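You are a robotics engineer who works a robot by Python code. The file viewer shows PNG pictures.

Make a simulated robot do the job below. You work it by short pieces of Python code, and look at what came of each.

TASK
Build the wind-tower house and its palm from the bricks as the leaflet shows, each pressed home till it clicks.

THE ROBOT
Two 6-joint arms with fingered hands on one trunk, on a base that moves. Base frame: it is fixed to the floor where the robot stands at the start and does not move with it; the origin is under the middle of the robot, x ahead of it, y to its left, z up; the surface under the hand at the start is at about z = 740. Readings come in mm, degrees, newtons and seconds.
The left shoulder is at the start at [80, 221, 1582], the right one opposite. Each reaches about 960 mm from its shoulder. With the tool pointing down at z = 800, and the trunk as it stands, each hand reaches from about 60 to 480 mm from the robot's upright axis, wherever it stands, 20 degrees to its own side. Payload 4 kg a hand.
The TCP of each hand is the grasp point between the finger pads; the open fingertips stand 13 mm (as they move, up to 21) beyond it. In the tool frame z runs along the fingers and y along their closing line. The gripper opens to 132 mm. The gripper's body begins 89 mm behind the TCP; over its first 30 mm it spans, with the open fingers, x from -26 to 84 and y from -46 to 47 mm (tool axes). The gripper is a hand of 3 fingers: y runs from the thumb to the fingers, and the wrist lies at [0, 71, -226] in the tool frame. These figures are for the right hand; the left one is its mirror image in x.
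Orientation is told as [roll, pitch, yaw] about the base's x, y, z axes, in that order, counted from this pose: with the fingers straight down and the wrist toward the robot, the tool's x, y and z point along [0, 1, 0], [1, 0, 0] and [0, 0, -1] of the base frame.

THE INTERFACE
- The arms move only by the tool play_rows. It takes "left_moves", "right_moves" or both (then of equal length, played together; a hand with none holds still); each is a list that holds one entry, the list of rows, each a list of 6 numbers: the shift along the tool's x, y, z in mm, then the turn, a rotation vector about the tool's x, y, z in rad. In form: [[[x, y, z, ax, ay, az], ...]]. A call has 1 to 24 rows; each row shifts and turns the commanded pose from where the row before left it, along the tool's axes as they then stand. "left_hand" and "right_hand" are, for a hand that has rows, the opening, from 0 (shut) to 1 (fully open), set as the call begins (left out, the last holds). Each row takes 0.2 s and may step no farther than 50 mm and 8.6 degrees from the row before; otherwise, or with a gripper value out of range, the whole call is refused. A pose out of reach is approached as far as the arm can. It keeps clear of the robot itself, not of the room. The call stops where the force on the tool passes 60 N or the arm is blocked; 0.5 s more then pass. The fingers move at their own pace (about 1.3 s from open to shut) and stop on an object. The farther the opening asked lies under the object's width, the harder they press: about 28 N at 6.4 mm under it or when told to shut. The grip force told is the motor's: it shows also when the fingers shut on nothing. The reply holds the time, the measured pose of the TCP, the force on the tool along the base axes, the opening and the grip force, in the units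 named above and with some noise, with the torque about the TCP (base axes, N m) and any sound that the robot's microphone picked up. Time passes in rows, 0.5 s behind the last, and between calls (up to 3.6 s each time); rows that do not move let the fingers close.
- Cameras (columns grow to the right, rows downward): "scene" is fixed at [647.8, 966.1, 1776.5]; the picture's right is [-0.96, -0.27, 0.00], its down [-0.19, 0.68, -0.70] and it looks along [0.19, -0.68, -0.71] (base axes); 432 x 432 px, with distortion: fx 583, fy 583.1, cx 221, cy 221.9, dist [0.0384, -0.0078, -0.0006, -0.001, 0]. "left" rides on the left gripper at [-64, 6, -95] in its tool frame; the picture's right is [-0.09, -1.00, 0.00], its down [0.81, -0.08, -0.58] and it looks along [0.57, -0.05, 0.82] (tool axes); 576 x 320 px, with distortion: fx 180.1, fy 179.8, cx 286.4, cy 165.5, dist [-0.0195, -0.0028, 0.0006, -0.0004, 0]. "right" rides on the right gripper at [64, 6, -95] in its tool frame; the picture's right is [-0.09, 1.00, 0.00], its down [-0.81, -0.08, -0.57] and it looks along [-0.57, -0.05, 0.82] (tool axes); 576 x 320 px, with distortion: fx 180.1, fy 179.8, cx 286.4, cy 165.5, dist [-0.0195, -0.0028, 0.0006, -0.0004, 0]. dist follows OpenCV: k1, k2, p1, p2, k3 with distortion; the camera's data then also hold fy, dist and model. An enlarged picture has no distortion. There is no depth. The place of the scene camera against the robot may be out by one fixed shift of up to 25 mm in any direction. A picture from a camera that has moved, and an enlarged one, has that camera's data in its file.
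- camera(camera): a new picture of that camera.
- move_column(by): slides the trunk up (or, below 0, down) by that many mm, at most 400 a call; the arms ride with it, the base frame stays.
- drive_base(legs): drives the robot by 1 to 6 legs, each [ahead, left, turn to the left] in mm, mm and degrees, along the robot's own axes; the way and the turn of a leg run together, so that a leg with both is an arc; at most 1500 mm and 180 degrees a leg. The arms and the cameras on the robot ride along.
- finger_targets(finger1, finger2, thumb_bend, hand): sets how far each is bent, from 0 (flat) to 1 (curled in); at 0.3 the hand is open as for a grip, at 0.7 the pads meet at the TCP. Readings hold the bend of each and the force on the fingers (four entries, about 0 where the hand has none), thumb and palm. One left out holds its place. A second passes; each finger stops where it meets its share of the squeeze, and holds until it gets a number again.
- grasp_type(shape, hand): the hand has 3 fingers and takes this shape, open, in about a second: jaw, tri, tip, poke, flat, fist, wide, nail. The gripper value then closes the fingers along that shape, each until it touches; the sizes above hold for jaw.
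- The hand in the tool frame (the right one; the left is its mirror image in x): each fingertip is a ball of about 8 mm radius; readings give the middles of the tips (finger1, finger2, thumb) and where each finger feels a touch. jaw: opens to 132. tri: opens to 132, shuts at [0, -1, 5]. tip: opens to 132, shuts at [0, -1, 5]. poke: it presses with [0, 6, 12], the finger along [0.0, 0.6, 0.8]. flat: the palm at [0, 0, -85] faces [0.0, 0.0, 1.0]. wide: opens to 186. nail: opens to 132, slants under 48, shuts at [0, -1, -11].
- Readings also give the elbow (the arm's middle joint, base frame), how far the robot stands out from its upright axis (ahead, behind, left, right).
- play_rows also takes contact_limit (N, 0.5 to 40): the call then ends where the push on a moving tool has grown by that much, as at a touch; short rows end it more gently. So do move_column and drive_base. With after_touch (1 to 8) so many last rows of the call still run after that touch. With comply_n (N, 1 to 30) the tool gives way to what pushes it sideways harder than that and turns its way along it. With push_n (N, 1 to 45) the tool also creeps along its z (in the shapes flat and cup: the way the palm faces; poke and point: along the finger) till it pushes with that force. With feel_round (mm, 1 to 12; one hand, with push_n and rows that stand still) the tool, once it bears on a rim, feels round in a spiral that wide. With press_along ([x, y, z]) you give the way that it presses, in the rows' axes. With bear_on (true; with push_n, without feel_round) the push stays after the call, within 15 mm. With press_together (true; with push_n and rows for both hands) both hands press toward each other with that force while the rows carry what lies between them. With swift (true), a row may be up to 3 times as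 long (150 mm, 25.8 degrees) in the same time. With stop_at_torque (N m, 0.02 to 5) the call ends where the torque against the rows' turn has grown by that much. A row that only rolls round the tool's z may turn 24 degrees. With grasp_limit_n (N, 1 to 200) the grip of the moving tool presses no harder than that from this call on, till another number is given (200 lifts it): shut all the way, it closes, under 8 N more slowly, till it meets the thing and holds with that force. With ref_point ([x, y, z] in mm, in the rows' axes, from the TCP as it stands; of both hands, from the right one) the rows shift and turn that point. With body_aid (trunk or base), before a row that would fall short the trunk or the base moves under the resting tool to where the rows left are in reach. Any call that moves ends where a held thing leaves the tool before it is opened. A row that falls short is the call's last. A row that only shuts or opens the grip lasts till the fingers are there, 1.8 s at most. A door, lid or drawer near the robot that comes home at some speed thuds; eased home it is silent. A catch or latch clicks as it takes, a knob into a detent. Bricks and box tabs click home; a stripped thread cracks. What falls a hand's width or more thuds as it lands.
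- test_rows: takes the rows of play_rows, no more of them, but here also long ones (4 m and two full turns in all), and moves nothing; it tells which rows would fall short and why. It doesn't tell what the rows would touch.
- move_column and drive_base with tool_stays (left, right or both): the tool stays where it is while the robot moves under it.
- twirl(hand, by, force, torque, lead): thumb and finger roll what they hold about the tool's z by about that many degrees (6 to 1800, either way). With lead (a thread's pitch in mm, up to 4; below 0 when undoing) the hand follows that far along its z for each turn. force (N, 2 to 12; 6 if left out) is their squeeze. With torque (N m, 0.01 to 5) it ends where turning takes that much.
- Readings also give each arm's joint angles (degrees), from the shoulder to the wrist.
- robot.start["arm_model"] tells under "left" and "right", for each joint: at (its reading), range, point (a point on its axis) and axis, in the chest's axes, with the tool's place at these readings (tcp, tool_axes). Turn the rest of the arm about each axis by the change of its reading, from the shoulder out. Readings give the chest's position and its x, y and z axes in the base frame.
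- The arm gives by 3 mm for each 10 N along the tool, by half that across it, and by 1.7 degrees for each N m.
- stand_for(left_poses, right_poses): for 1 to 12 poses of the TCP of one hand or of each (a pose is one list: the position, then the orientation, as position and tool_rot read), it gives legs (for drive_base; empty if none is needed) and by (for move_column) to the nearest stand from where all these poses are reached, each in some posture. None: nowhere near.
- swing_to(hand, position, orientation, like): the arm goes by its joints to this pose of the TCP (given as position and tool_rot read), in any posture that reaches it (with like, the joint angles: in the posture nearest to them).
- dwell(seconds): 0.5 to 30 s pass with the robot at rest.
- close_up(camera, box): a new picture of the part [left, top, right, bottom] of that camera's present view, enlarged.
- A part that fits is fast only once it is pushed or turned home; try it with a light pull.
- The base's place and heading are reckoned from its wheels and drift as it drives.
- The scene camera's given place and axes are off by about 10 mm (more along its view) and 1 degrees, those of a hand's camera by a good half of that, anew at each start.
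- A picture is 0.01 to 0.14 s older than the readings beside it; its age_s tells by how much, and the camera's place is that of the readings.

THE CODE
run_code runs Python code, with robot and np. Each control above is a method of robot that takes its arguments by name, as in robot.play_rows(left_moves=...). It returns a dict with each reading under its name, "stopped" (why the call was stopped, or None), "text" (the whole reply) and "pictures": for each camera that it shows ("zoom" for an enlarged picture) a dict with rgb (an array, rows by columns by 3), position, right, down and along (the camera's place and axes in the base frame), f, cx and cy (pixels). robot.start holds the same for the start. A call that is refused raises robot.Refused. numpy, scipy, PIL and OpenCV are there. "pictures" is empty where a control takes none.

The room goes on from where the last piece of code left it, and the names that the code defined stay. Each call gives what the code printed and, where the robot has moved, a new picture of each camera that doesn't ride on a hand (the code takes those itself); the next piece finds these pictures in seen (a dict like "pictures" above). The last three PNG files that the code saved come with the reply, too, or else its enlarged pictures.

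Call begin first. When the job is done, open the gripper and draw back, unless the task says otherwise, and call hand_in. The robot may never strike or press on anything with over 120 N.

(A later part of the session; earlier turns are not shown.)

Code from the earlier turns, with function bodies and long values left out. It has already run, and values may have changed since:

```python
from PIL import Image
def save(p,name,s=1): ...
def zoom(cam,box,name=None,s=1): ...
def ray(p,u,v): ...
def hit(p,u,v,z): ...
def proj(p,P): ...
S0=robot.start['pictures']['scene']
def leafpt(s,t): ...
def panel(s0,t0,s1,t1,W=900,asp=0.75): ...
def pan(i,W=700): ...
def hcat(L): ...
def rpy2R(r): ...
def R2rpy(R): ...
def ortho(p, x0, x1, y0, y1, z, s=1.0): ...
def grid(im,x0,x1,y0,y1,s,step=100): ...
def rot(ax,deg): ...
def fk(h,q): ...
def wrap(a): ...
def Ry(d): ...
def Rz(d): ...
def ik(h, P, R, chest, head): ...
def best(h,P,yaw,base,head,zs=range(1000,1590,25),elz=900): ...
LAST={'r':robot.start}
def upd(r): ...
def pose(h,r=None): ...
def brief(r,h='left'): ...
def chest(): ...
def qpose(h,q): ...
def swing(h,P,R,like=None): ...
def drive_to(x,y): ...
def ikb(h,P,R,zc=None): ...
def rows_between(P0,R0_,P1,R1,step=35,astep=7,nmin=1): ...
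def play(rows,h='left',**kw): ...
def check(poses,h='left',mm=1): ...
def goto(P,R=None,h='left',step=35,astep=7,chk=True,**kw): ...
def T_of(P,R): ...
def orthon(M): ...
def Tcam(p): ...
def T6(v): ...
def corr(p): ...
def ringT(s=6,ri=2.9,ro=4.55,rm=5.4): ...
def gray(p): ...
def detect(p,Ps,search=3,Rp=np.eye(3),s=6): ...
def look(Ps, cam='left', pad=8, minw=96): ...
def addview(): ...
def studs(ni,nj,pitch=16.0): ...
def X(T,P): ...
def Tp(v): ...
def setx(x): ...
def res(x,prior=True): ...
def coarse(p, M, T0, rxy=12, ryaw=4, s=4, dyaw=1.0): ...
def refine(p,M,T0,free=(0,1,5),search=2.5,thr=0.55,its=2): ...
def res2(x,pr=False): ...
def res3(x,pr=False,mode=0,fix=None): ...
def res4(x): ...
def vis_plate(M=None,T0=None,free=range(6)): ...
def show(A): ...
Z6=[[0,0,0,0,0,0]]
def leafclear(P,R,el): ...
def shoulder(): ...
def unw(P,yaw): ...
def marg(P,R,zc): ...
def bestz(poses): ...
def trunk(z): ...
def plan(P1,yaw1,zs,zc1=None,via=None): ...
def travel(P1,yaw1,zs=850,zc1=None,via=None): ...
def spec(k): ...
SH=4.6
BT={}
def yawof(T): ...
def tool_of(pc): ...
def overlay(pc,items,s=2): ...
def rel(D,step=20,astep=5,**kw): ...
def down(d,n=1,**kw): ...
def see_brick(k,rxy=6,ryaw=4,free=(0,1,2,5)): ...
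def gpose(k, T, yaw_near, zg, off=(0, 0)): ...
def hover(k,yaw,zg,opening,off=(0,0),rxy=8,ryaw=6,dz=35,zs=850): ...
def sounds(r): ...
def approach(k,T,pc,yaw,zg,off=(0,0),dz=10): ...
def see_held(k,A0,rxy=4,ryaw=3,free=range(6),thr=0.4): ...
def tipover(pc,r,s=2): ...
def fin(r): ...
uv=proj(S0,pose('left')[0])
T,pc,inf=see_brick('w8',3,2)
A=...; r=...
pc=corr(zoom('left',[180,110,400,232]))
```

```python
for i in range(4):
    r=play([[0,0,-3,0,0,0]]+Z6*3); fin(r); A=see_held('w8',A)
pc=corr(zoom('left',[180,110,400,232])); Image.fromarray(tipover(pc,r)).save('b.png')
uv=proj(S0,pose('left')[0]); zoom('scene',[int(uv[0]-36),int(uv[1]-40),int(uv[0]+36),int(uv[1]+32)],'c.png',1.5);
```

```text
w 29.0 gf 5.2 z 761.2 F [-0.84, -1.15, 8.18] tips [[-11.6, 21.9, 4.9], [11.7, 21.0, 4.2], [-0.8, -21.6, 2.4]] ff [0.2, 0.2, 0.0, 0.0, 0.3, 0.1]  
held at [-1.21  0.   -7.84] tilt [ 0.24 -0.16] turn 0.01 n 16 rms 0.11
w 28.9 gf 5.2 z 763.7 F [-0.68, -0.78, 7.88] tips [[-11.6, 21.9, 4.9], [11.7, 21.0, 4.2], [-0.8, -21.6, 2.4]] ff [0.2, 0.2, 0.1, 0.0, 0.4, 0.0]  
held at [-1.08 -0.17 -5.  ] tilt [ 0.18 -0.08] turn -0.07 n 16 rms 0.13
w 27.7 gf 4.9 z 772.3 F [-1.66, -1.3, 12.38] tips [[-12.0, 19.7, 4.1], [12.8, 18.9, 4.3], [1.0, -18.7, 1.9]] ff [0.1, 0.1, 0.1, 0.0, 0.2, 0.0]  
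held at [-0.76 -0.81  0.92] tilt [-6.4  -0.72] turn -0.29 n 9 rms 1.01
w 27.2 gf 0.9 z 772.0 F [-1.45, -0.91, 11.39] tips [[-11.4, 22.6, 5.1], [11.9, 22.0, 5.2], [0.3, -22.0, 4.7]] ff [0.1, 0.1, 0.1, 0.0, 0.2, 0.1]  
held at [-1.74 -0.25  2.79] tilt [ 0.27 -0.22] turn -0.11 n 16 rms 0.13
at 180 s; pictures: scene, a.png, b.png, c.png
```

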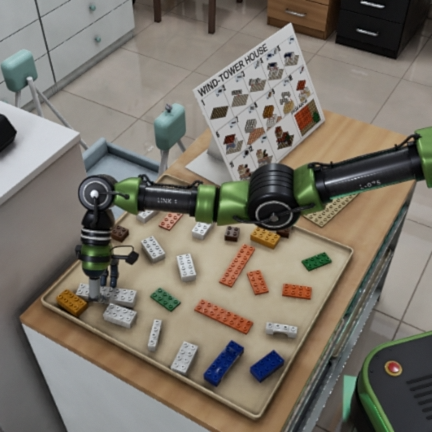

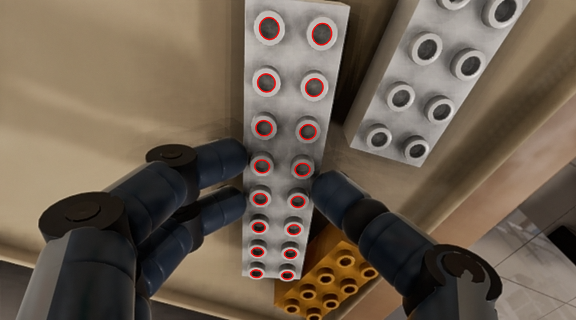

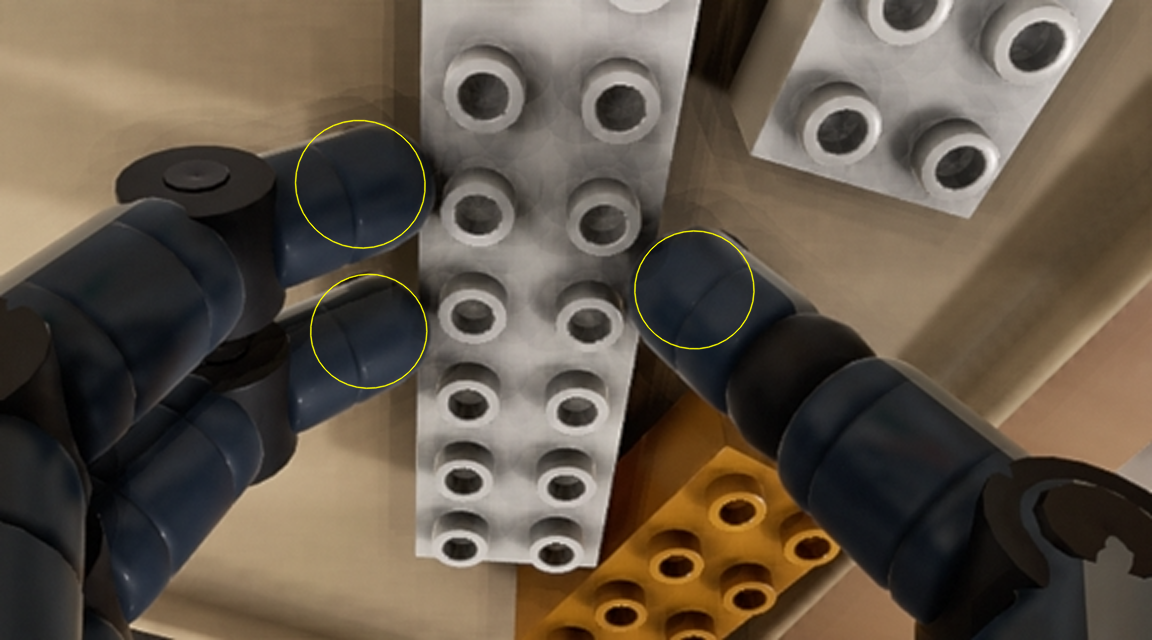

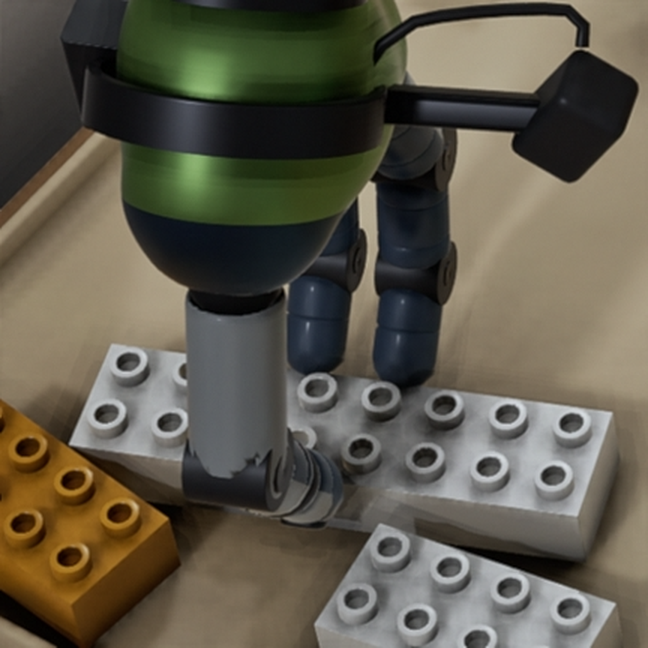

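```python
print([l for l in r['text'].split('\n') if l.startswith('left')])
r=play([[0,0,-3,0,0,0]]*2+Z6*2,hand=44/132,grasp_limit_n=200); fin(r)
T,pc,inf=see_brick('w8',10,6); BT['w8']=T
A=approach('w8',T,pc,-83,16.5,off=(4,0))
r=upd(robot.dwell(seconds=1.5)); fin(r); A=see_held('w8',A,free=(0,1,2,5))
for w in [36,32.8,29.6]:
    r=play(Z6*6,hand=w/132); print(w); fin(r); A=see_held('w8',A,free=(0,1,2,5))
for i in range(2):
    r=upd(robot.dwell(seconds=1.5)); fin(r); A=see_held('w8',A,free=(0,1,2,5))
print([l for l in r['text'].split('\n') if l.startswith('left')])
```

```text
['left_position: [1110.8, 268.4, 772.0]', 'left_tool_rot: [0.5, 0.1, -85.0]', 'left_wrist_force: [-0.8, -0.6, 11.8]', 'left_mean force: [-1.45, -0.91, 11.39]', 'left_ft_torque: [0.03, 0.0, 0.0]', 'left_grip_width: 27.2', 'left_gripper_force: 0.9', 'left_shape: jaw', 'left_bend: [0.62, 0.62, 0.62]', 'left_finger forces: [0.1, 0.1, 0.1, 0.0, 0.2, 0.1]', 'left_fingertips: [[-11.4, 22.6, 5.1], [11.9, 22.0, 5.2], [0.3, -22.0, 4.7]]', 'left_joint angles: [68.8, 58.2, 0.0, 35.8, -39.8, -89.5, -96.2]', 'left_elbow: [773.7, 138.7, 1013.4]', "left joints allow a turn about the tool's z of: [70.0, -10.0]"]
w 42.4 gf 0.1 z 773.3 F [0.03, 0.29, 0.55] tips [[-11.7, 30.2, 5.4], [12.1, 29.8, 4.8], [-0.3, -29.8, 4.0]] ff [0.0, 0.1, 0.0, 0.0, 0.1, 0.0]  
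to go [ 0.4  0.1 10.2] [-0.  -0.3 -0.1] n 16 rms 0.11
brick in tool [-5.2 -0.2 -6.9] F [-0.2, 0.1, -0.1]
w 42.7 gf 0.0 z 763.0 F [0.16, 0.01, 0.15] tips [[-11.7, 30.2, 5.4], [12.1, 29.8, 4.8], [-0.3, -29.8, 4.0]] ff [0.1, 0.0, 0.1, 0.0, 0.0, 0.1]  
held at [-5.31 -0.3  -6.7 ] tilt [-0.36  0.03] turn 0.39 n 16 rms 0.12
36
w 33.9 gf 0.1 z 763.0 F [-0.15, -0.24, 0.07] tips [[-12.2, 26.4, 6.7], [11.6, 25.8, 6.1], [0.3, -27.0, 3.9]] ff [0.0, 0.0, 0.0, 0.0, 0.0, 0.0]  
held at [-5.37  0.81 -6.71] tilt [-0.36  0.03] turn 0.69 n 16 rms 0.11
32.8
w 31.2 gf 0.0 z 763.0 F [-0.13, 0.0, 0.09] tips [[-11.8, 24.3, 6.5], [11.6, 23.5, 5.4], [0.3, -25.6, 4.7]] ff [0.0, 0.0, 0.0, 0.0, 0.0, 0.0]  
held at [-5.4   0.16 -6.71] tilt [-0.36  0.03] turn 0.34 n 16 rms 0.12
29.6
w 29.2 gf 0.1 z 763.4 F [-0.17, -0.04, 0.76] tips [[-11.8, 24.3, 6.5], [11.6, 23.5, 5.4], [-0.3, -23.6, 4.6]] ff [0.1, 0.0, 0.0, 0.0, 0.0, 0.0]  
held at [-5.37  0.04 -6.3 ] tilt [-0.36  0.03] turn 0.26 n 16 rms 0.12
w 29.2 gf 0.1 z 763.4 F [-0.14, 0.18, 0.97] tips [[-11.8, 24.3, 6.5], [11.6, 23.5, 5.4], [-0.3, -23.6, 4.6]] ff [0.0, 0.0, 0.0, 0.0, 0.0, 0.0]  
held at [-5.34  0.05 -6.31] tilt [-0.36  0.03] turn 0.26 n 16 rms 0.12
w 29.2 gf 0.1 z 763.4 F [0.0, 0.21, 1.17] tips [[-11.8, 24.3, 6.5], [11.6, 23.5, 5.4], [-0.3, -23.6, 4.6]] ff [0.0, 0.1, 0.1, 0.0, 0.0, 0.0]  
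held at [-5.34  0.05 -6.31] tilt [-0.36  0.03] turn 0.26 n 16 rms 0.12
['left_position: [1111.7, 269.1, 763.4]', 'left_tool_rot: [-0.3, 0.0, -84.5]', 'left_wrist_force: [-0.3, 0.2, 0.5]', 'left_mean force: [0.0, 0.21, 1.17]', 'left_ft_torque: [0.01, 0.01, 0.0]', 'left_grip_width: 29.2', 'left_gripper_force: 0.1', 'left_shape: jaw', 'left_bend: [0.6, 0.6, 0.61]', 'left_finger forces: [0.0, 0.1, 0.1, 0.0, 0.0, 0.0]', 'left_fingertips: [[-11.8, 24.3, 6.5], [11.6, 23.5, 5.4], [-0.3, -23.6, 4.6]]', 'left_joint angles: [68.8, 60.9, 0.0, 29.3, -39.9, -87.4, -93.7]', 'left_elbow: [781.2, 140.2, 1025.3]']
at 191 s; pictures: scene, a.png
```

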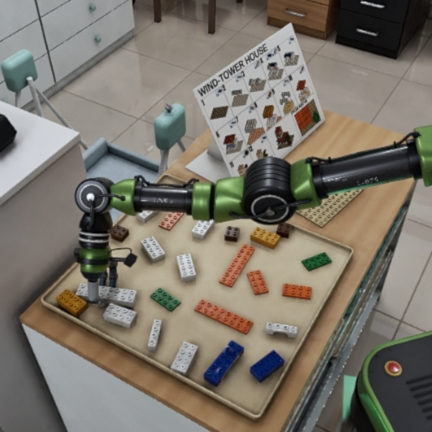

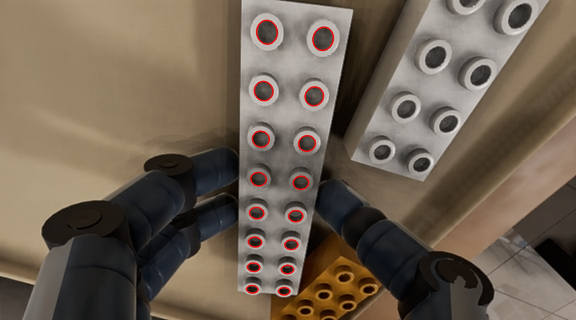

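```python
def mini(r,A=None):
    A=see_quiet('w8',A); print('h %.1f y %.1f x %.1f'%(A[2,3]+23.8-5,A[1,3],A[0,3]),'w',r['left_grip_width'],'gf',r['left_gripper_force'],'F',r.get('left_mean force'),'ff',r['left_finger forces'],r['stopped'] or '',[l for l in r['text'].split('\n') if 'touch' in l] or ''); return A
import io,contextlib
def see_quiet(k,A,**kw):
    with contextlib.redirect_stdout(io.StringIO()): return see_held(k,A,**kw)
for dz in [1.5,-1.5,-1.5,-1.5,-1.5,-1.5,1.5,1.5,1.5,1.5]:
    r=play([[0,0,dz,0,0,0]]+Z6*2); r=upd(robot.dwell(seconds=1.0)); print(dz,end=' '); A=mini(r,A)
pc=corr(zoom('left',[225,140,321,193])); Image.fromarray(tipover(pc,r)).save('b.png')
pc=corr(zoom('left',[285,150,381,203])); Image.fromarray(tipover(pc,r)).save('c.png')
```

```text
1.5 h 11.6 y 0.4 x -5.5 w 28.8 gf 0.1 F [-0.01, -0.34, 1.6] ff [0.0, 0.0, 0.1, 0.0, 0.0, 0.0]  
-1.5 h 12.8 y 0.3 x -5.6 w 28.8 gf 0.1 F [-0.06, -0.67, 1.25] ff [0.0, 0.0, 0.0, 0.1, 0.1, 0.0]  
-1.5 h 13.8 y 0.3 x -4.9 w 28.8 gf 0.1 F [-0.26, -0.43, 1.16] ff [0.0, 0.0, 0.1, 0.0, 0.0, 0.0]  
-1.5 h 14.7 y -0.1 x -5.3 w 28.8 gf 0.1 F [-0.33, 0.19, 1.04] ff [0.0, 0.1, 0.0, 0.1, 0.0, 0.1]  
-1.5 h 16.5 y -0.1 x -4.8 w 28.8 gf 0.1 F [0.05, 0.01, 1.04] ff [0.0, 0.1, 0.0, 0.0, 0.0, 0.0]  
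-1.5 h 17.6 y 0.3 x -4.9 w 28.7 gf 0.1 F [0.11, -0.37, 1.08] ff [0.0, 0.0, 0.0, 0.1, 0.0, 0.0]  
1.5 h 16.5 y -0.1 x -4.3 w 28.8 gf 0.0 F [-0.43, 0.26, 1.0] ff [0.0, 0.0, 0.0, 0.1, 0.1, 0.0]  
1.5 h 14.4 y -0.1 x -4.5 w 28.8 gf 0.2 F [0.02, 0.31, 1.07] ff [0.0, 0.1, 0.1, 0.0, 0.0, 0.0]  
1.5 h 13.5 y 0.3 x -4.7 w 28.7 gf 0.0 F [-0.15, -0.36, 1.22] ff [0.0, 0.0, 0.1, 0.0, 0.0, 0.1]  
1.5 h 12.1 y -0.1 x -5.1 w 28.8 gf 0.0 F [-0.13, 0.55, 1.08] ff [0.0, 0.0, 0.0, 0.0, 0.1, 0.1]
at 209 s; pictures: scene, a.png, b.png, c.png
```

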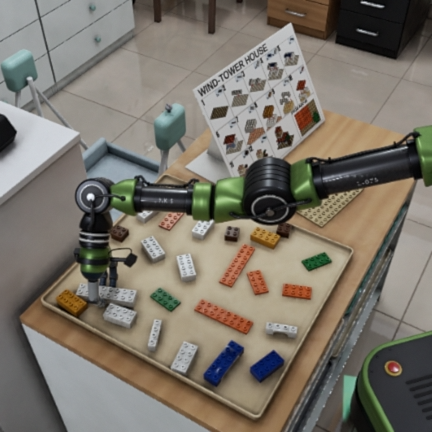

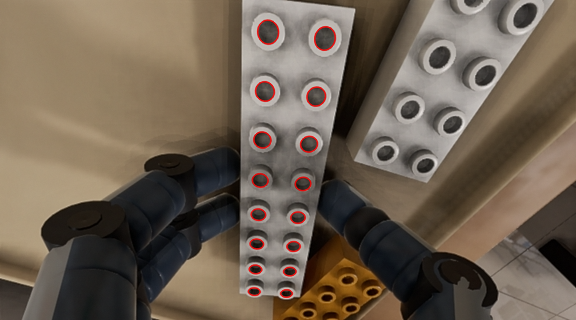

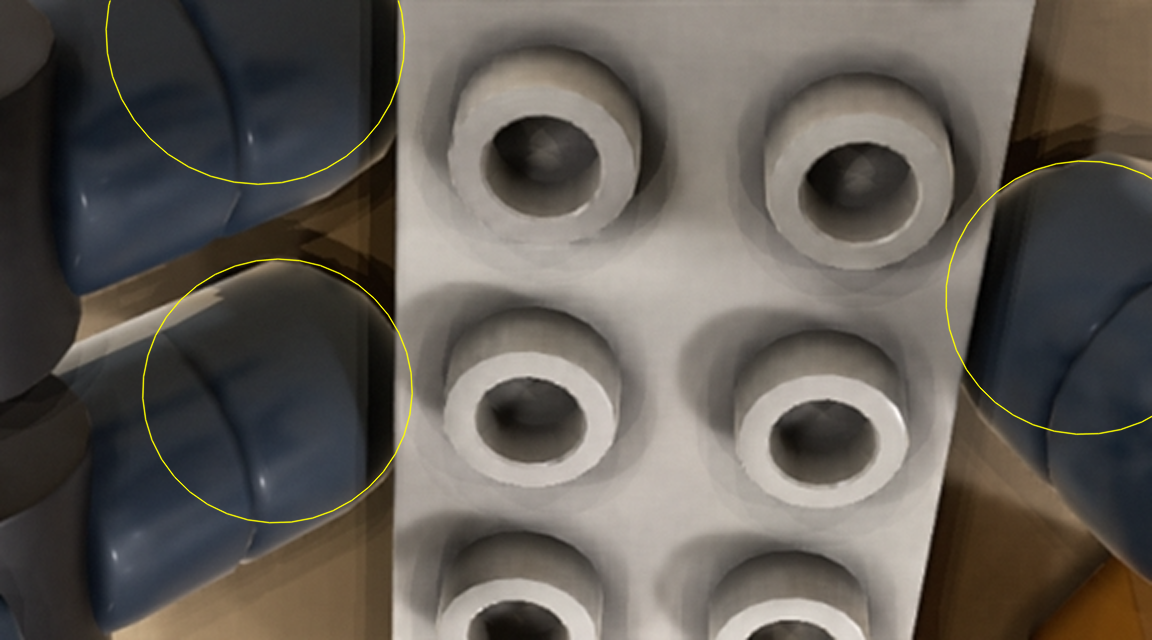

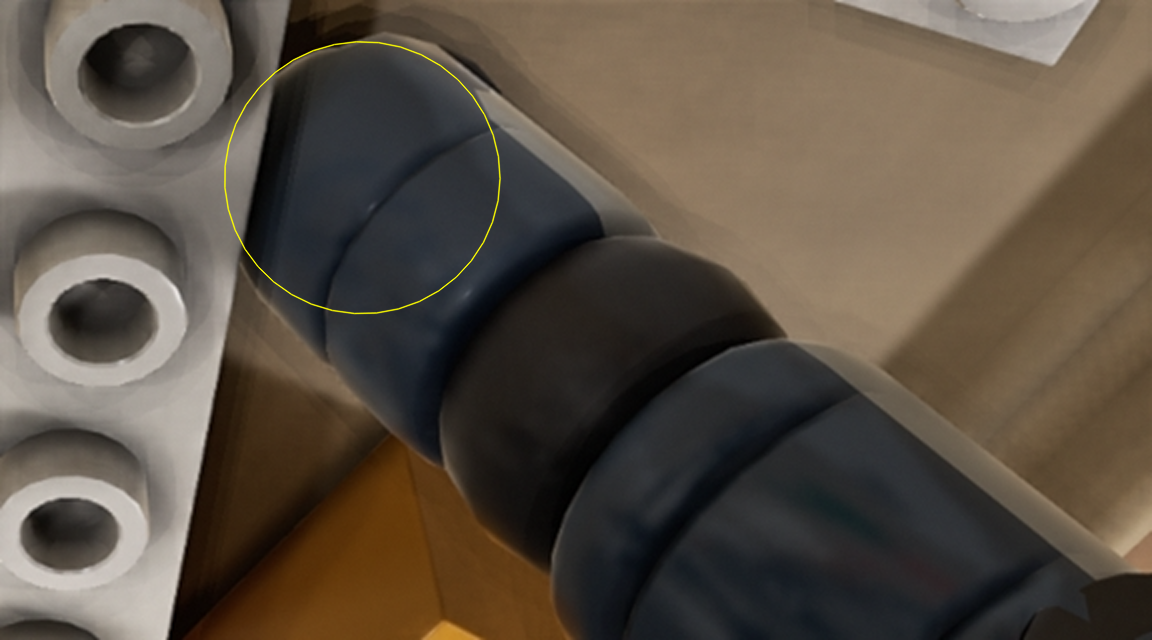

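```python
r=play(Z6*3,hand=44/132); r=down(-30,3)
T,pc,inf=see_brick('w8',6,4); BT['w8']=T
def mini(k,r,A=None):
    A=see_quiet(k,A); print('h %.1f y %.1f x %.1f tilt %s'%(A[2,3]+spec(k)[2]+SH-5,A[1,3],A[0,3],np.degrees(A[:2,2]).round(1)),'z',r['left_position'][2],'w',r['left_grip_width'],'sp %.1f'%((r['left_fingertips'][0][1]+r['left_fingertips'][1][1])/2-r['left_fingertips'][2][1]),'gf',r['left_gripper_force'],'F',r.get('left_mean force'),'ff',r['left_finger forces'],r['stopped'] or '',[l for l in r['text'].split('\n') if 'touch' in l] or ''); return A
T,pc,inf=hover('wD',-64,17,76/132,rxy=16,ryaw=10,zs=810); BT['wD']=T
A=approach('wD',T,pc,-64,17)
for w in [67,63.5,60.2]:
    r=play(Z6*6,hand=w/132); print(w,end=' '); A=mini('wD',r,A)
```

```text
trunk 1435.0 margin 13
brick [ 5.1 -4.8 -1.4] -61.4 n 8 rms 0.2 sc 0.75
to go [-2.   0.   9.4] [ 0.2 -0.1  0. ] n 8 rms 0.17
brick in tool [ 0.8  0.7 -6.3] F [-0.2, -0.4, 0.1]
67 h 12.5 y 0.1 x 1.0 tilt [-0.1 -0.2] z 761.9 w 67.0 sp 84.6 gf 0.2 F [-0.1, 0.19, 0.09] ff [0.1, 0.1, 0.0, 0.0, 0.0, 0.0]  
63.5 h 12.5 y -0.5 x 1.0 tilt [-0.1 -0.2] z 762.0 w 63.4 sp 80.8 gf 0.0 F [0.1, -0.15, 0.46] ff [0.0, 0.0, 0.1, 0.0, 0.1, 0.1]  
60.2 h 12.9 y -0.6 x 1.6 tilt [-0.3 -0.2] z 762.4 w 60.4 sp 76.9 gf 2.1 F [0.02, -0.73, 3.65] ff [0.0, 0.0, 0.0, 0.1, 0.0, 0.0]
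at 228 s; pictures: scene, a.png
```

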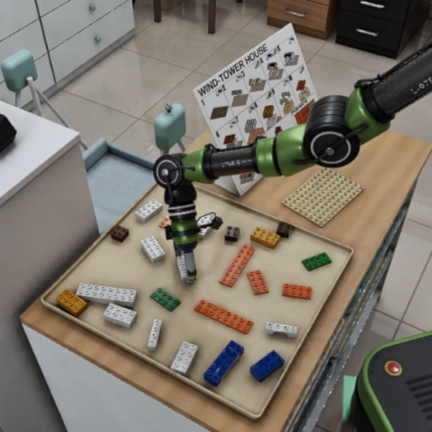

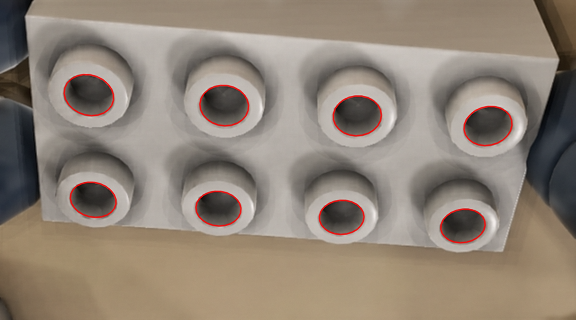

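```python
print(r['left_ft_torque'])
r=play(Z6*3,hand=76/132); r=down(-35,3)
T,pc,inf=see_brick('wD',4,3); BT['wD']=T
T,pc,inf=hover('wD',-151,17,46/132,zs=800); BT['wD']=T
r=upd(robot.grasp_type(shape='nail',hand='left')); r=play(Z6*6,hand=42/132); fin(r)
A=approach('wD',T,pc,-151,1.0)
fin(LAST['r'])
def mini(k,r,A=None):
    A=see_quiet(k,A); tp=np.array(r['left_fingertips']); print('h',(A[2,3]+spec(k)[2]+SH-tp[:,2]).round(1),'y %.1f x %.1f tilt %s'%(A[1,3],A[0,3],np.degrees(A[:2,2]).round(1)),'z',r['left_position'][2],'w',r['left_grip_width'],'sp %.1f'%(tp[:2,1].mean()-tp[2,1]),'gf',r['left_gripper_force'],'F',r.get('left_mean force'),'ff',r['left_finger forces'],r['stopped'] or '',[l for l in r['text'].split('\n') if 'touch' in l] or ''); return A
for w in [35,31.8,28.6]:
    r=play(Z6*6,hand=w/132); print(w,end=' '); A=mini('wD',r,A)
pc=corr(zoom('left',[180,90,400,212])); Image.fromarray(tipover(pc,r)).save('b.png')
```

```text
[0.03, -0.01, -0.02]
trunk 1495.0 margin 25
brick [ 0.6 -0.2  0.4] -61.5 n 8 rms 0.09 sc 0.72
w 41.9 gf 0.2 z 795.7 F [-0.01, -0.13, 0.06] tips [[-11.5, 28.3, -10.5], [12.2, 29.5, -9.5], [0.1, -30.5, -11.9]] ff [0.0, 0.0, 0.0, 0.1, 0.1, 0.0]  
to go [ 0.9  0.5 10.4] [ 0.1  0.3 -0.1] n 8 rms 0.11
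brick in tool [ -1.3  -0.3 -22.8] F [-0.1, 1.2, 0.4]
w 41.9 gf 0.0 z 746.4 F [-0.1, 1.2, 0.4] tips [[-11.9, 29.2, -10.0], [12.2, 29.5, -9.5], [0.1, -30.5, -11.9]] ff [0.0, 0.1, 0.1, 0.0, 0.1, 0.0]  
35 h [12.  13.  13.4] y -0.2 x -1.2 tilt [-0.1 -0.5] z 746.5 w 35.2 sp 51.4 gf 0.0 F [0.24, 0.04, 0.11] ff [0.1, 0.1, 0.0, 0.1, 0.0, 0.0]  
31.8 h [12.4 12.3 13.4] y -0.4 x -0.8 tilt [-0.1 -0.4] z 746.4 w 31.5 sp 49.8 gf 0.0 F [0.18, 0.08, 0.39] ff [0.0, 0.0, 0.0, 0.1, 0.1, 0.0]  
28.6 h [13.  11.9 15. ] y -1.1 x -0.8 tilt [-0.1 -0.5] z 747.3 w 29.8 sp 45.8 gf 3.0 F [0.18, 0.29, 2.54] ff [0.0, 0.0, 0.1, 0.0, 0.0, 0.0]
at 250 s; pictures: scene, a.png, b.png
```

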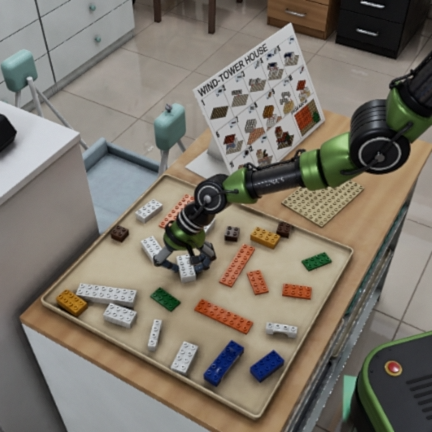

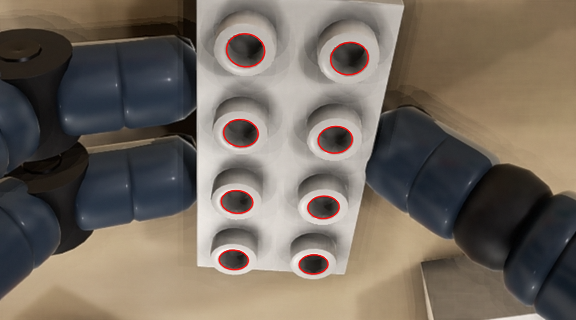

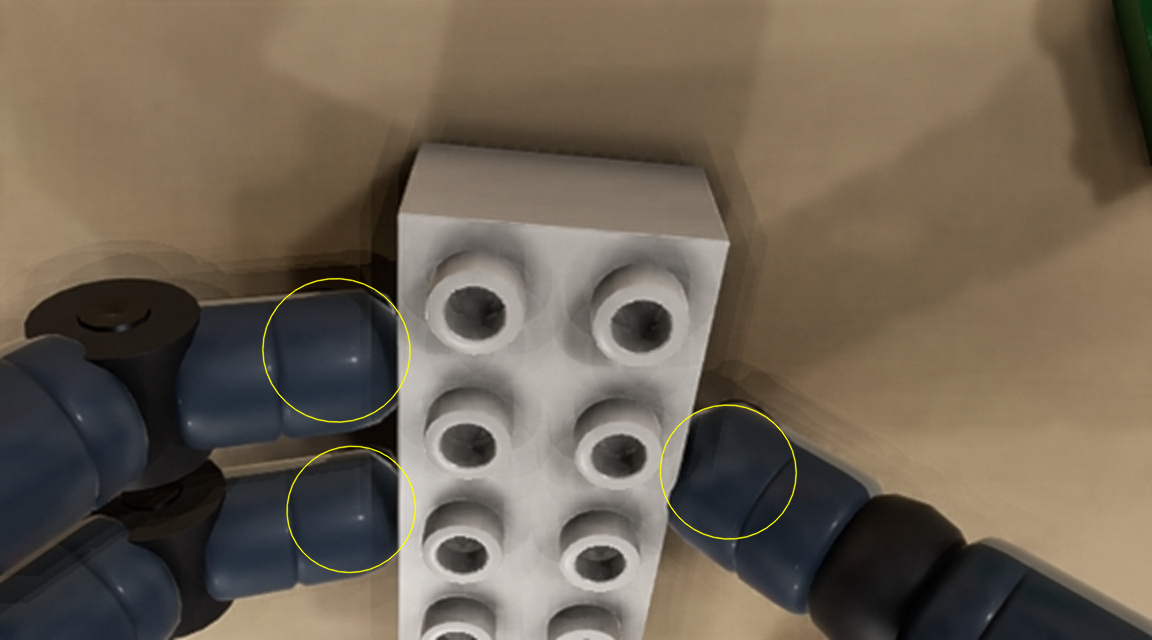

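```python
def ft(n=4):
    F=[];Tq=[]
    for i in range(n):
        r=upd(robot.dwell(seconds=0.5)); F.append(r['left_mean force']); Tq.append(r['left_ft_torque'])
    R=pose('left')[1]; print('tool F',(R.T@np.mean(F,0)).round(2),'tool Tq (Nmm)',(1000*R.T@np.mean(Tq,0)).round(0),'ff',r['left_finger forces'],'gf',r['left_gripper_force']); return r
r=ft(8)
for i in range(3):
    r=play([[0,0,-2,0,0,0]]+Z6*3); A=mini('wD',r,A)
print([l for l in r['text'].split('\n') if not l.startswith('right')])
```

```text
tool F [-0.29 -0.64 -3.59] tool Tq (Nmm) [-7.  3. -4.] ff [0.0, 0.0, 0.0, 0.0, 0.1, 0.0] gf 1.8
h [15.4 15.1 16.5] y -1.1 x -0.3 tilt [-0.1 -0.4] z 749.6 w 29.5 sp 46.0 gf 3.5 F [0.32, 0.64, 3.13] ff [0.0, 0.0, 0.1, 0.1, 0.0, 0.0]  
h [16.9 16.6 18.1] y -0.9 x -0.9 tilt [-0.  -0.5] z 752.2 w 29.3 sp 45.1 gf 2.1 F [0.59, 1.14, 3.86] ff [0.1, 0.0, 0.0, 0.0, 0.0, 0.0]  
h [20.5 20.2 21.5] y -1.0 x -0.4 tilt [-0.1 -0.6] z 754.7 w 27.7 sp 43.4 gf 0.9 F [-0.18, 0.53, 5.3] ff [0.0, 0.0, 0.1, 0.1, 0.1, 0.0]  
['time_s: 257.9', 'left_position: [959.3, 150.2, 754.7]', 'left_tool_rot: [0.2, 0.4, -151.5]', 'left_wrist_force: [0.2, -0.2, 3.2]', 'left_mean force: [-0.18, 0.53, 5.3]', 'left_ft_torque: [-0.05, 0.05, 0.01]', 'left_grip_width: 27.7', 'left_gripper_force: 0.9', 'left_shape: nail', 'left_bend: [0.67, 0.67, 0.48]', 'left_finger forces: [0.0, 0.0, 0.1, 0.1, 0.1, 0.0]', 'left_fingertips: [[-12.4, 22.5, -10.9], [12.4, 21.3, -10.6], [-0.5, -21.5, -11.9]]', 'left_joint angles: [63.6, 19.1, 0.0, 47.2, -29.1, -31.5, -136.0]', 'left_elbow: [598.2, 94.0, 1152.5]', "left joints allow a turn about the tool's z of: [10.0, -50.0]", 'trunk travel left (down, up): [-748.0, 92.0]', 'robot x, y, heading: [212.2, 33.7, -58.7]', 'stands out: [428.0, 290.0, 779.0, 519.0]', 'chest position: [211.1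, 31.5, 1494.5]', 'chest axes: [[0.5192, -0.8546, -0.0011], [0.8546, 0.5192, 0.0], [0.0005, -0.0009, 1.0]]']
at 258 s; pictures: scene, a.png
```

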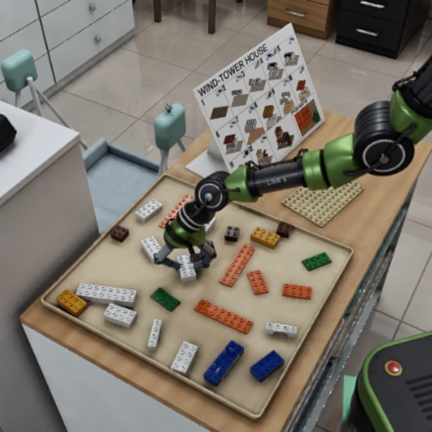

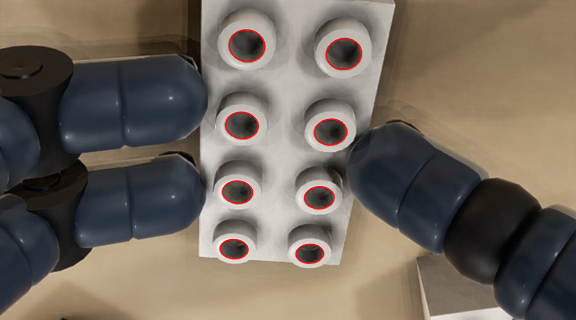

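```python
r=play(Z6*4,hand=42/132)
T,pc,inf=see_brick('wD',4,3); BT['wD']=T
A=approach('wD',T,pc,-151,1.0)
r=play(Z6*8,push_n=3); A=mini('wD',r,A)
r=play(Z6*8,push_n=3,hand=0,grasp_limit_n=5); A=mini('wD',r,A)
r=upd(robot.dwell(seconds=0.6)); A=mini('wD',r,A)
pc=corr(zoom('left',[180,90,400,212])); Image.fromarray(tipover(pc,r)).save('b.png')
r=play([[0,0,-8,0,0,0]]+Z6*2); A=mini('wD',r,A)
r=upd(robot.dwell(seconds=1)); A=mini('wD',r,A)
```

```text
to go [-0.4 -0.1  9.9] [ 0.2 -0.1 -0. ] n 8 rms 0.12
brick in tool [ -0.4   0.1 -22.9] F [-0.1, -0.3, 0.6]
h [9.3 9.  9.7] y 0.2 x 0.2 tilt [-0.7 -0.7] z 743.7 w 42.0 sp 59.0 gf 0.1 F [0.02, 0.65, 1.79] ff [0.1, 0.0, 0.1, 0.0, 0.6, 0.0]  ['left_touch: [-, -, [0.1, -30.6, -1.5]]']
h [9.  9.1 9.9] y -1.3 x 1.3 tilt [-0.7  3.2] z 742.7 w 23.3 sp 41.1 gf 5.4 F [-0.79, -0.05, 3.64] ff [1.1, 1.1, 0.1, 0.0, 2.0, 0.1]  ['left_touch: [[-10.7, 14.0, -4.4], [11.8, 14.0, -3.4], [0.4, -16.1, -10.9]]']
h [9.  9.1 9.9] y -1.1 x 1.3 tilt [-0.7  3.2] z 742.7 w 23.4 sp 41.1 gf 4.9 F [-0.31, -0.17, 1.52] ff [0.9, 0.8, 0.0, 0.0, 1.7, 0.1]  ['left_touch: [[-12.0, 13.8, -3.9], [10.6, 13.9, -4.5], [-0.7, -16.8, -11.1]]']
h [ 7.5  8.9 10.2] y -0.1 x 1.3 tilt [-0.6  6.7] z 750.7 w 22.5 sp 38.8 gf 4.7 F [0.28, 0.51, -0.42] ff [2.1, 2.0, 0.0, 0.1, 4.1, 0.0]  ['left_touch: [[-11.3, 13.9, -5.5], [12.1, 13.2, -6.0], [-0.5, -17.4, -12.3]]']
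h [ 7.5  8.9 10.2] y -0.1 x 1.3 tilt [-0.6  6.7] z 750.1 w 22.5 sp 38.8 gf 5.3 F [-0.03, -0.15, -0.1] ff [2.2, 2.1, 0.0, 0.0, 4.0, 0.0]  ['left_touch: [[-10.4, 14.9, -5.9], [11.6, 14.2, -5.9], [0.2, -17.0, -12.7]]']
at 268 s; pictures: scene, b.png, a.png
```

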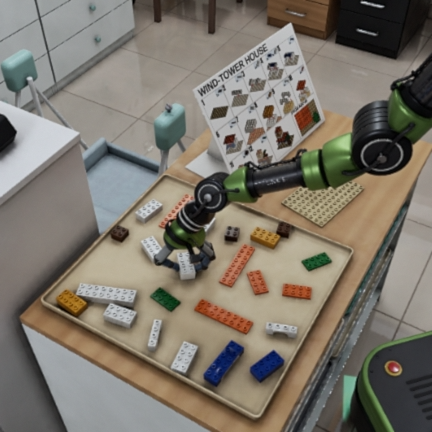

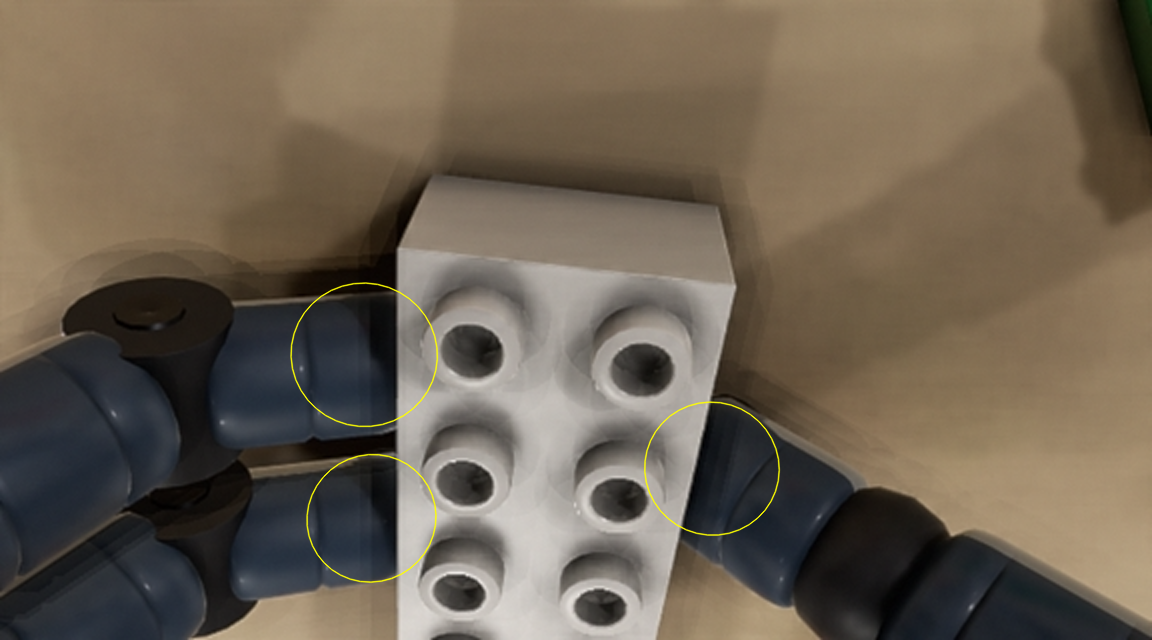

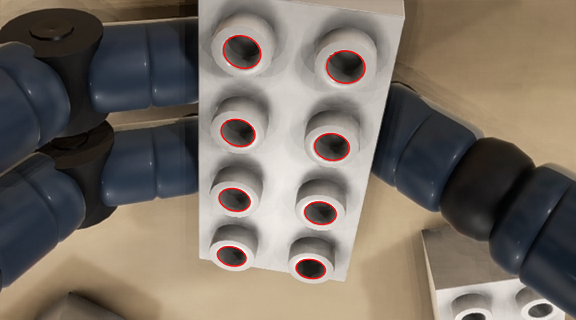

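```python
r=upd(robot.dwell(seconds=5)); A=mini('wD',r,A)
uv=proj(S0,pose('left')[0]); zoom('scene',[int(uv[0]-36),int(uv[1]-40),int(uv[0]+36),int(uv[1]+32)],'c.png',1.5);
r=play([[0,0,3,0,0,0]]+Z6*2); A=mini('wD',r,A)
for g in [8,12,3]:
    r=play(Z6*6,hand=0,grasp_limit_n=g); print(g,end=' '); A=mini('wD',r,A)
    r=upd(robot.dwell(seconds=1.5)); A=mini('wD',r,A)
```

```text
h [ 7.5  8.9 10.2] y -0.2 x 1.4 tilt [-0.5  6.6] z 750.0 w 22.5 sp 38.8 gf 4.5 F [0.08, -0.09, -0.04] ff [2.6, 2.0, 0.0, 0.0, 4.5, 0.0]  ['left_touch: [[-11.6, 14.4, -5.0], [12.0, 13.7, -5.9], [0.7, -17.6, -12.0]]']
h [9.1 9.1 9. ] y -1.6 x 1.3 tilt [-0.6  4.4] z 747.8 w 22.3 sp 40.1 gf 4.8 F [0.09, -0.09, -0.13] ff [2.1, 2.2, 0.0, 0.2, 4.3, 0.0]  ['left_touch: [[-11.2, 13.2, -3.8], [12.0, 13.2, -4.8], [-0.4, -17.6, -10.6]]']
8 h [8.7 8.7 9.4] y -0.6 x 1.3 tilt [-0.7  6.2] z 747.7 w 22.4 sp 39.5 gf 8.1 F [0.44, -0.08, -0.12] ff [4.3, 4.1, 0.0, 0.0, 8.4, 0.0]  ['left_touch: [[-11.2, 13.2, -4.1], [11.9, 13.1, -5.1], [-0.5, -19.0, -11.8]]']
h [8.7 8.7 9.4] y -0.6 x 1.3 tilt [-0.7  6.3] z 747.7 w 22.4 sp 39.5 gf 7.8 F [0.19, -0.21, -0.31] ff [4.4, 4.1, 0.0, 0.0, 8.4, 0.1]  ['left_touch: [[-10.3, 13.2, -4.0], [11.6, 13.6, -5.4], [0.5, -18.4, -11.3]]']
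12 h [8.7 8.7 9.4] y -0.3 x 1.4 tilt [-0.4  6.8] z 747.7 w 22.0 sp 39.5 gf 11.6 F [-0.15, -0.25, -0.1] ff [6.1, 5.1, 0.0, 0.0, 11.0, 0.0]  ['left_touch: [[-10.6, 12.8, -3.9], [11.8, 13.7, -3.7], [0.1, -18.3, -12.5]]']
h [8.7 8.7 9.4] y -0.3 x 1.4 tilt [-0.4  6.8] z 747.7 w 22.0 sp 39.5 gf 12.2 F [-0.1, 0.06, -0.1] ff [6.2, 5.1, 0.0, 0.1, 11.1, 0.1]  ['left_touch: [[-10.7, 12.5, -4.1], [11.7, 12.5, -5.5], [1.1, -18.3, -12.2]]']
3 h [9.2 9.2 9.1] y -1.7 x 1.4 tilt [-0.4  3.9] z 747.7 w 22.2 sp 40.6 gf 2.9 F [0.01, 0.03, -0.26] ff [2.0, 1.9, 0.0, 0.0, 3.7, 0.0]  ['left_touch: [[-10.7, 13.0, -4.0], [10.9, 13.2, -5.1], [0.6, -18.2, -10.5]]']
h [9.2 9.2 9.1] y -1.5 x 1.4 tilt [-0.5  4.2] z 747.7 w 22.0 sp 40.6 gf 3.1 F [0.09, 0.11, -0.12] ff [2.1, 1.7, 0.0, 0.0, 3.7, 0.1]  ['left_touch: [[-10.9, 13.7, -4.1], [12.1, 12.5, -5.2], [1.1, -18.3, -10.6]]']
at 283 s; pictures: scene, c.png, a.png
```

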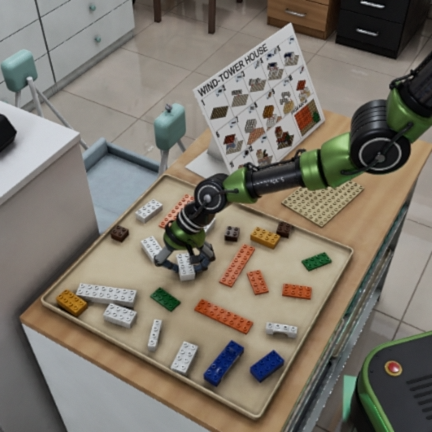

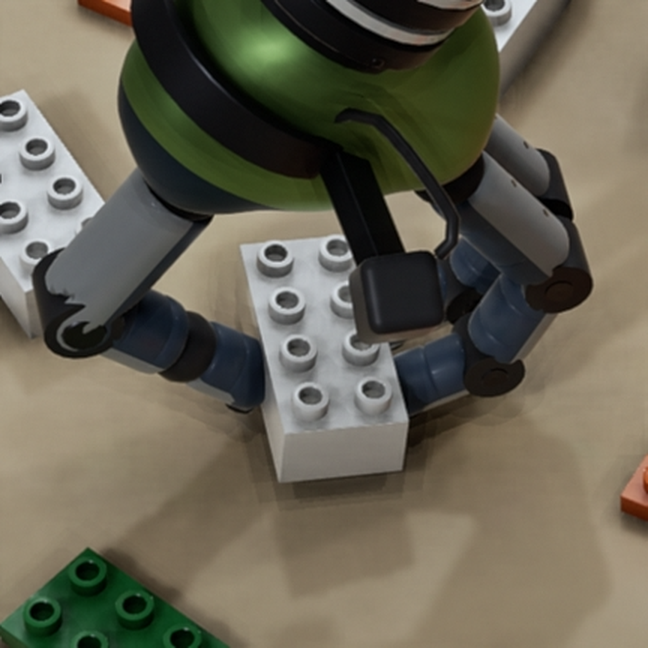

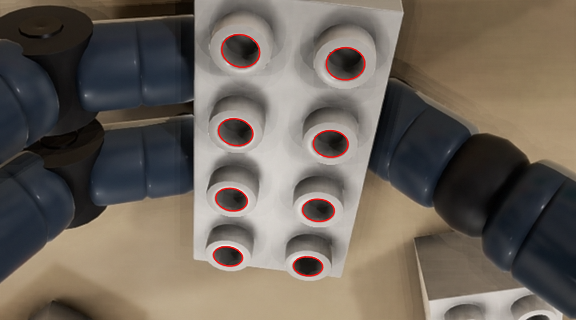

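```python
def mini(k,r,A=None):
    A=see_quiet(k,A); tp=np.array(r['left_fingertips']); hb=X(np.linalg.inv(A),tp)[:,2]+spec(k)[2]+SH
    tl=[l[12:] for l in r['text'].split('\n') if l.startswith('left_touch')]
    print('h',hb.round(1),'xy',A[:2,3].round(1),'tilt',np.degrees(A[:2,2]).round(1),'z',r['left_position'][2],'w',r['left_grip_width'],'sp %.1f'%(tp[:2,1].mean()-tp[2,1]),'gf',r['left_gripper_force'],'F',r.get('left_mean force',r['left_wrist_force']),'ff',[r['left_finger forces'][i] for i in (0,1,4)],r['stopped'] or '',tl or ''); return A
r=play(Z6*8,push_n=2); A=mini('wD',r,A)
r=play(Z6*4,hand=44/132); A=mini('wD',r,A)
r=down(-38,4)
r=upd(robot.grasp_type(shape='jaw',hand='left')); r=play(Z6*6,hand=44/132)
T,pc,inf=see_brick('wD',6,4); BT['wD']=T
A=approach('wD',T,pc,-151,16)
r=play(Z6*8,push_n=3); A=mini('wD',r,A)
r=play(Z6*8,push_n=3,hand=0,grasp_limit_n=5); A=mini('wD',r,A)
r=upd(robot.dwell(seconds=0.6)); A=mini('wD',r,A)
r=play([[0,0,-5,0,0,0]]+Z6*2); A=mini('wD',r,A)
```

```text
h [9.4 9.5 9.3] xy [ 1.8 -1.5] tilt [-0.7  1.3] z 743.3 w 23.1 sp 41.4 gf 2.7 F [0.12, 0.06, 0.45] ff [0.8, 0.4, 1.2]  ['[[-11.6, 14.7, -2.9], [15.8, 13.9, -4.4], [0.3, -17.7, -10.9]]']
h [ 8.3  9.8 10.2] xy [ 1.6 -1.2] tilt [-0.6 -0.5] z 744.3 w 43.9 sp 60.9 gf 0.1 F [-0.15, 0.46, 1.7] ff [0.0, 0.1, 0.1]  
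to go [-0.3  0.  10.1] [0.3 0.  0.5] n 8 rms 0.12
brick in tool [ 0.1  0.3 -8.1] F [-0.2, -1.1, 0.2]
h [9.1 8.4 9.9] xy [ 0.2 -0.2] tilt [-0.4 -0.2] z 759.3 w 45.7 sp 61.6 gf 0.1 F [-0.2, -0.04, 2.04] ff [0.3, 0.0, 0.0]  ['[[-12.1, 29.6, 14.2], -, -]']
h [10.2 11.1 12. ] xy [ 0.2 -0.1] tilt [-0.4 -0.1] z 761.8 w 20.5 sp 40.2 gf 4.9 F [-0.72, -0.21, 5.17] ff [1.5, 1.9, 3.7]  ['[[-11.9, 16.0, 6.0], [11.5, 15.8, 5.8], [0.0, -14.9, 4.6]]']
h [12.4 11.2 12.4] xy [0.1 0.4] tilt [-0.4  0.2] z 762.0 w 20.3 sp 39.2 gf 5.7 F [-1.95, -0.91, 5.37] ff [1.6, 1.8, 3.7]  ['[[-11.9, 17.7, 4.6], [11.8, 16.7, 6.0], [-0.6, -14.6, 5.3]]']
h [12.7 12.7 13.3] xy [0.1 0.7] tilt [-0.3  1.4] z 766.4 w 19.2 sp 39.5 gf 5.1 F [0.04, -0.24, -0.28] ff [2.8, 3.2, 6.0]  ['[[-11.5, 17.0, 4.4], [11.8, 16.8, 6.0], [-0.1, -15.5, 3.6]]']
at 298 s; pictures: scene, a.png
```

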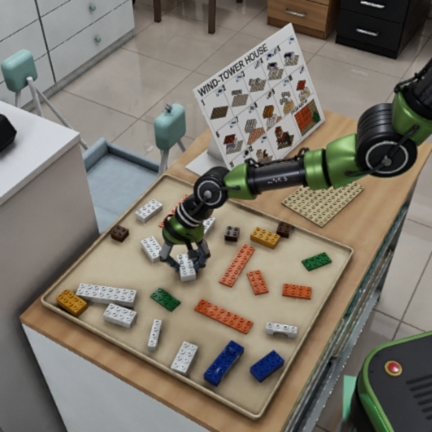

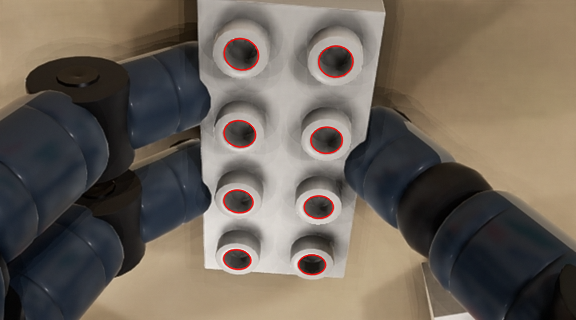

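```python
r=upd(robot.dwell(seconds=4)); A=mini('wD',r,A)
for g in [10,16]:
    r=play(Z6*6,hand=0,grasp_limit_n=g); print(g,end=' '); A=mini('wD',r,A)
    r=upd(robot.dwell(seconds=2)); A=mini('wD',r,A)
for f in [5,10,15]:
    r=play(Z6*10,push_n=f); print('push',f,end=' '); A=mini('wD',r,A)
r=play([[0,0,-6,0,0,0]]*2+Z6*2); A=mini('wD',r,A)
```

```text
h [12.7 12.7 13.3] xy [0.1 0.7] tilt [-0.3  1.5] z 766.4 w 19.2 sp 39.5 gf 4.9 F [0.07, -0.03, -0.15] ff [2.9, 3.2, 6.0]  ['[[-11.2, 16.8, 5.0], [10.4, 15.7, 5.3], [-0.6, -15.7, 3.4]]']
10 h [12.2 12.6 13.7] xy [0.1 0.8] tilt [-0.6  1.5] z 766.4 w 18.8 sp 37.3 gf 10.1 F [0.1, -0.27, -0.14] ff [4.9, 5.1, 10.0]  ['[[-11.6, 16.8, 5.0], [11.3, 16.5, 5.6], [0.4, -15.9, 3.9]]']
h [12.2 12.6 13.7] xy [0.1 0.8] tilt [-0.6  1.5] z 766.4 w 18.8 sp 37.3 gf 10.0 F [-0.02, -0.03, -0.11] ff [4.8, 5.1, 9.9]  ['[[-11.4, 17.5, 4.8], [11.0, 16.6, 6.1], [0.3, -15.1, 4.3]]']
16 h [12.9 12.6 13.6] xy [0.2 0.9] tilt [-0.5  1.7] z 766.4 w 18.4 sp 37.1 gf 16.3 F [0.08, 0.01, -0.24] ff [8.0, 8.1, 16.1]  ['[[-12.6, 17.8, 5.6], [11.5, 16.3, 6.2], [0.6, -14.8, 3.6]]']
h [12.9 12.6 13.6] xy [0.2 0.9] tilt [-0.5  1.7] z 766.4 w 18.4 sp 37.1 gf 16.1 F [0.0, 0.06, 0.12] ff [8.1, 8.1, 16.2]  ['[[-12.3, 16.7, 4.6], [11.4, 16.1, 6.8], [-0.2, -14.7, 4.5]]']
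push 5 h [12.3 11.1 12.2] xy [0.1 1.2] tilt [-0.4  1.5] z 761.3 w 19.6 sp 37.9 gf 15.9 F [-1.13, -0.47, 3.67] ff [0.1, 0.0, 0.0]  
push 10 h [ 9.4  9.5 10.5] xy [0.2 0.9] tilt [-0.4  0.2] z 759.7 w 20.4 sp 37.5 gf 15.4 F [-2.19, -1.12, 8.14] ff [0.1, 0.0, 0.0]  
push 15 h [ 9.2  9.2 10.3] xy [0.1 0.3] tilt [-0.3  0.2] z 759.2 w 21.1 sp 37.5 gf 16.2 F [-1.21, -0.35, 13.97] ff [0.1, 0.0, 0.0]  
h [10.8 10.8 10.7] xy [0.2 1.1] tilt [-0.4  2. ] z 765.3 w 20.0 sp 36.3 gf 16.3 F [-0.38, 0.11, 0.31] ff [7.8, 8.0, 15.8]  ['[[-12.3, 17.1, 5.2], [11.9, 16.5, 5.4], [0.5, -14.9, 3.7]]']
at 316 s; pictures: scene, a.png
```

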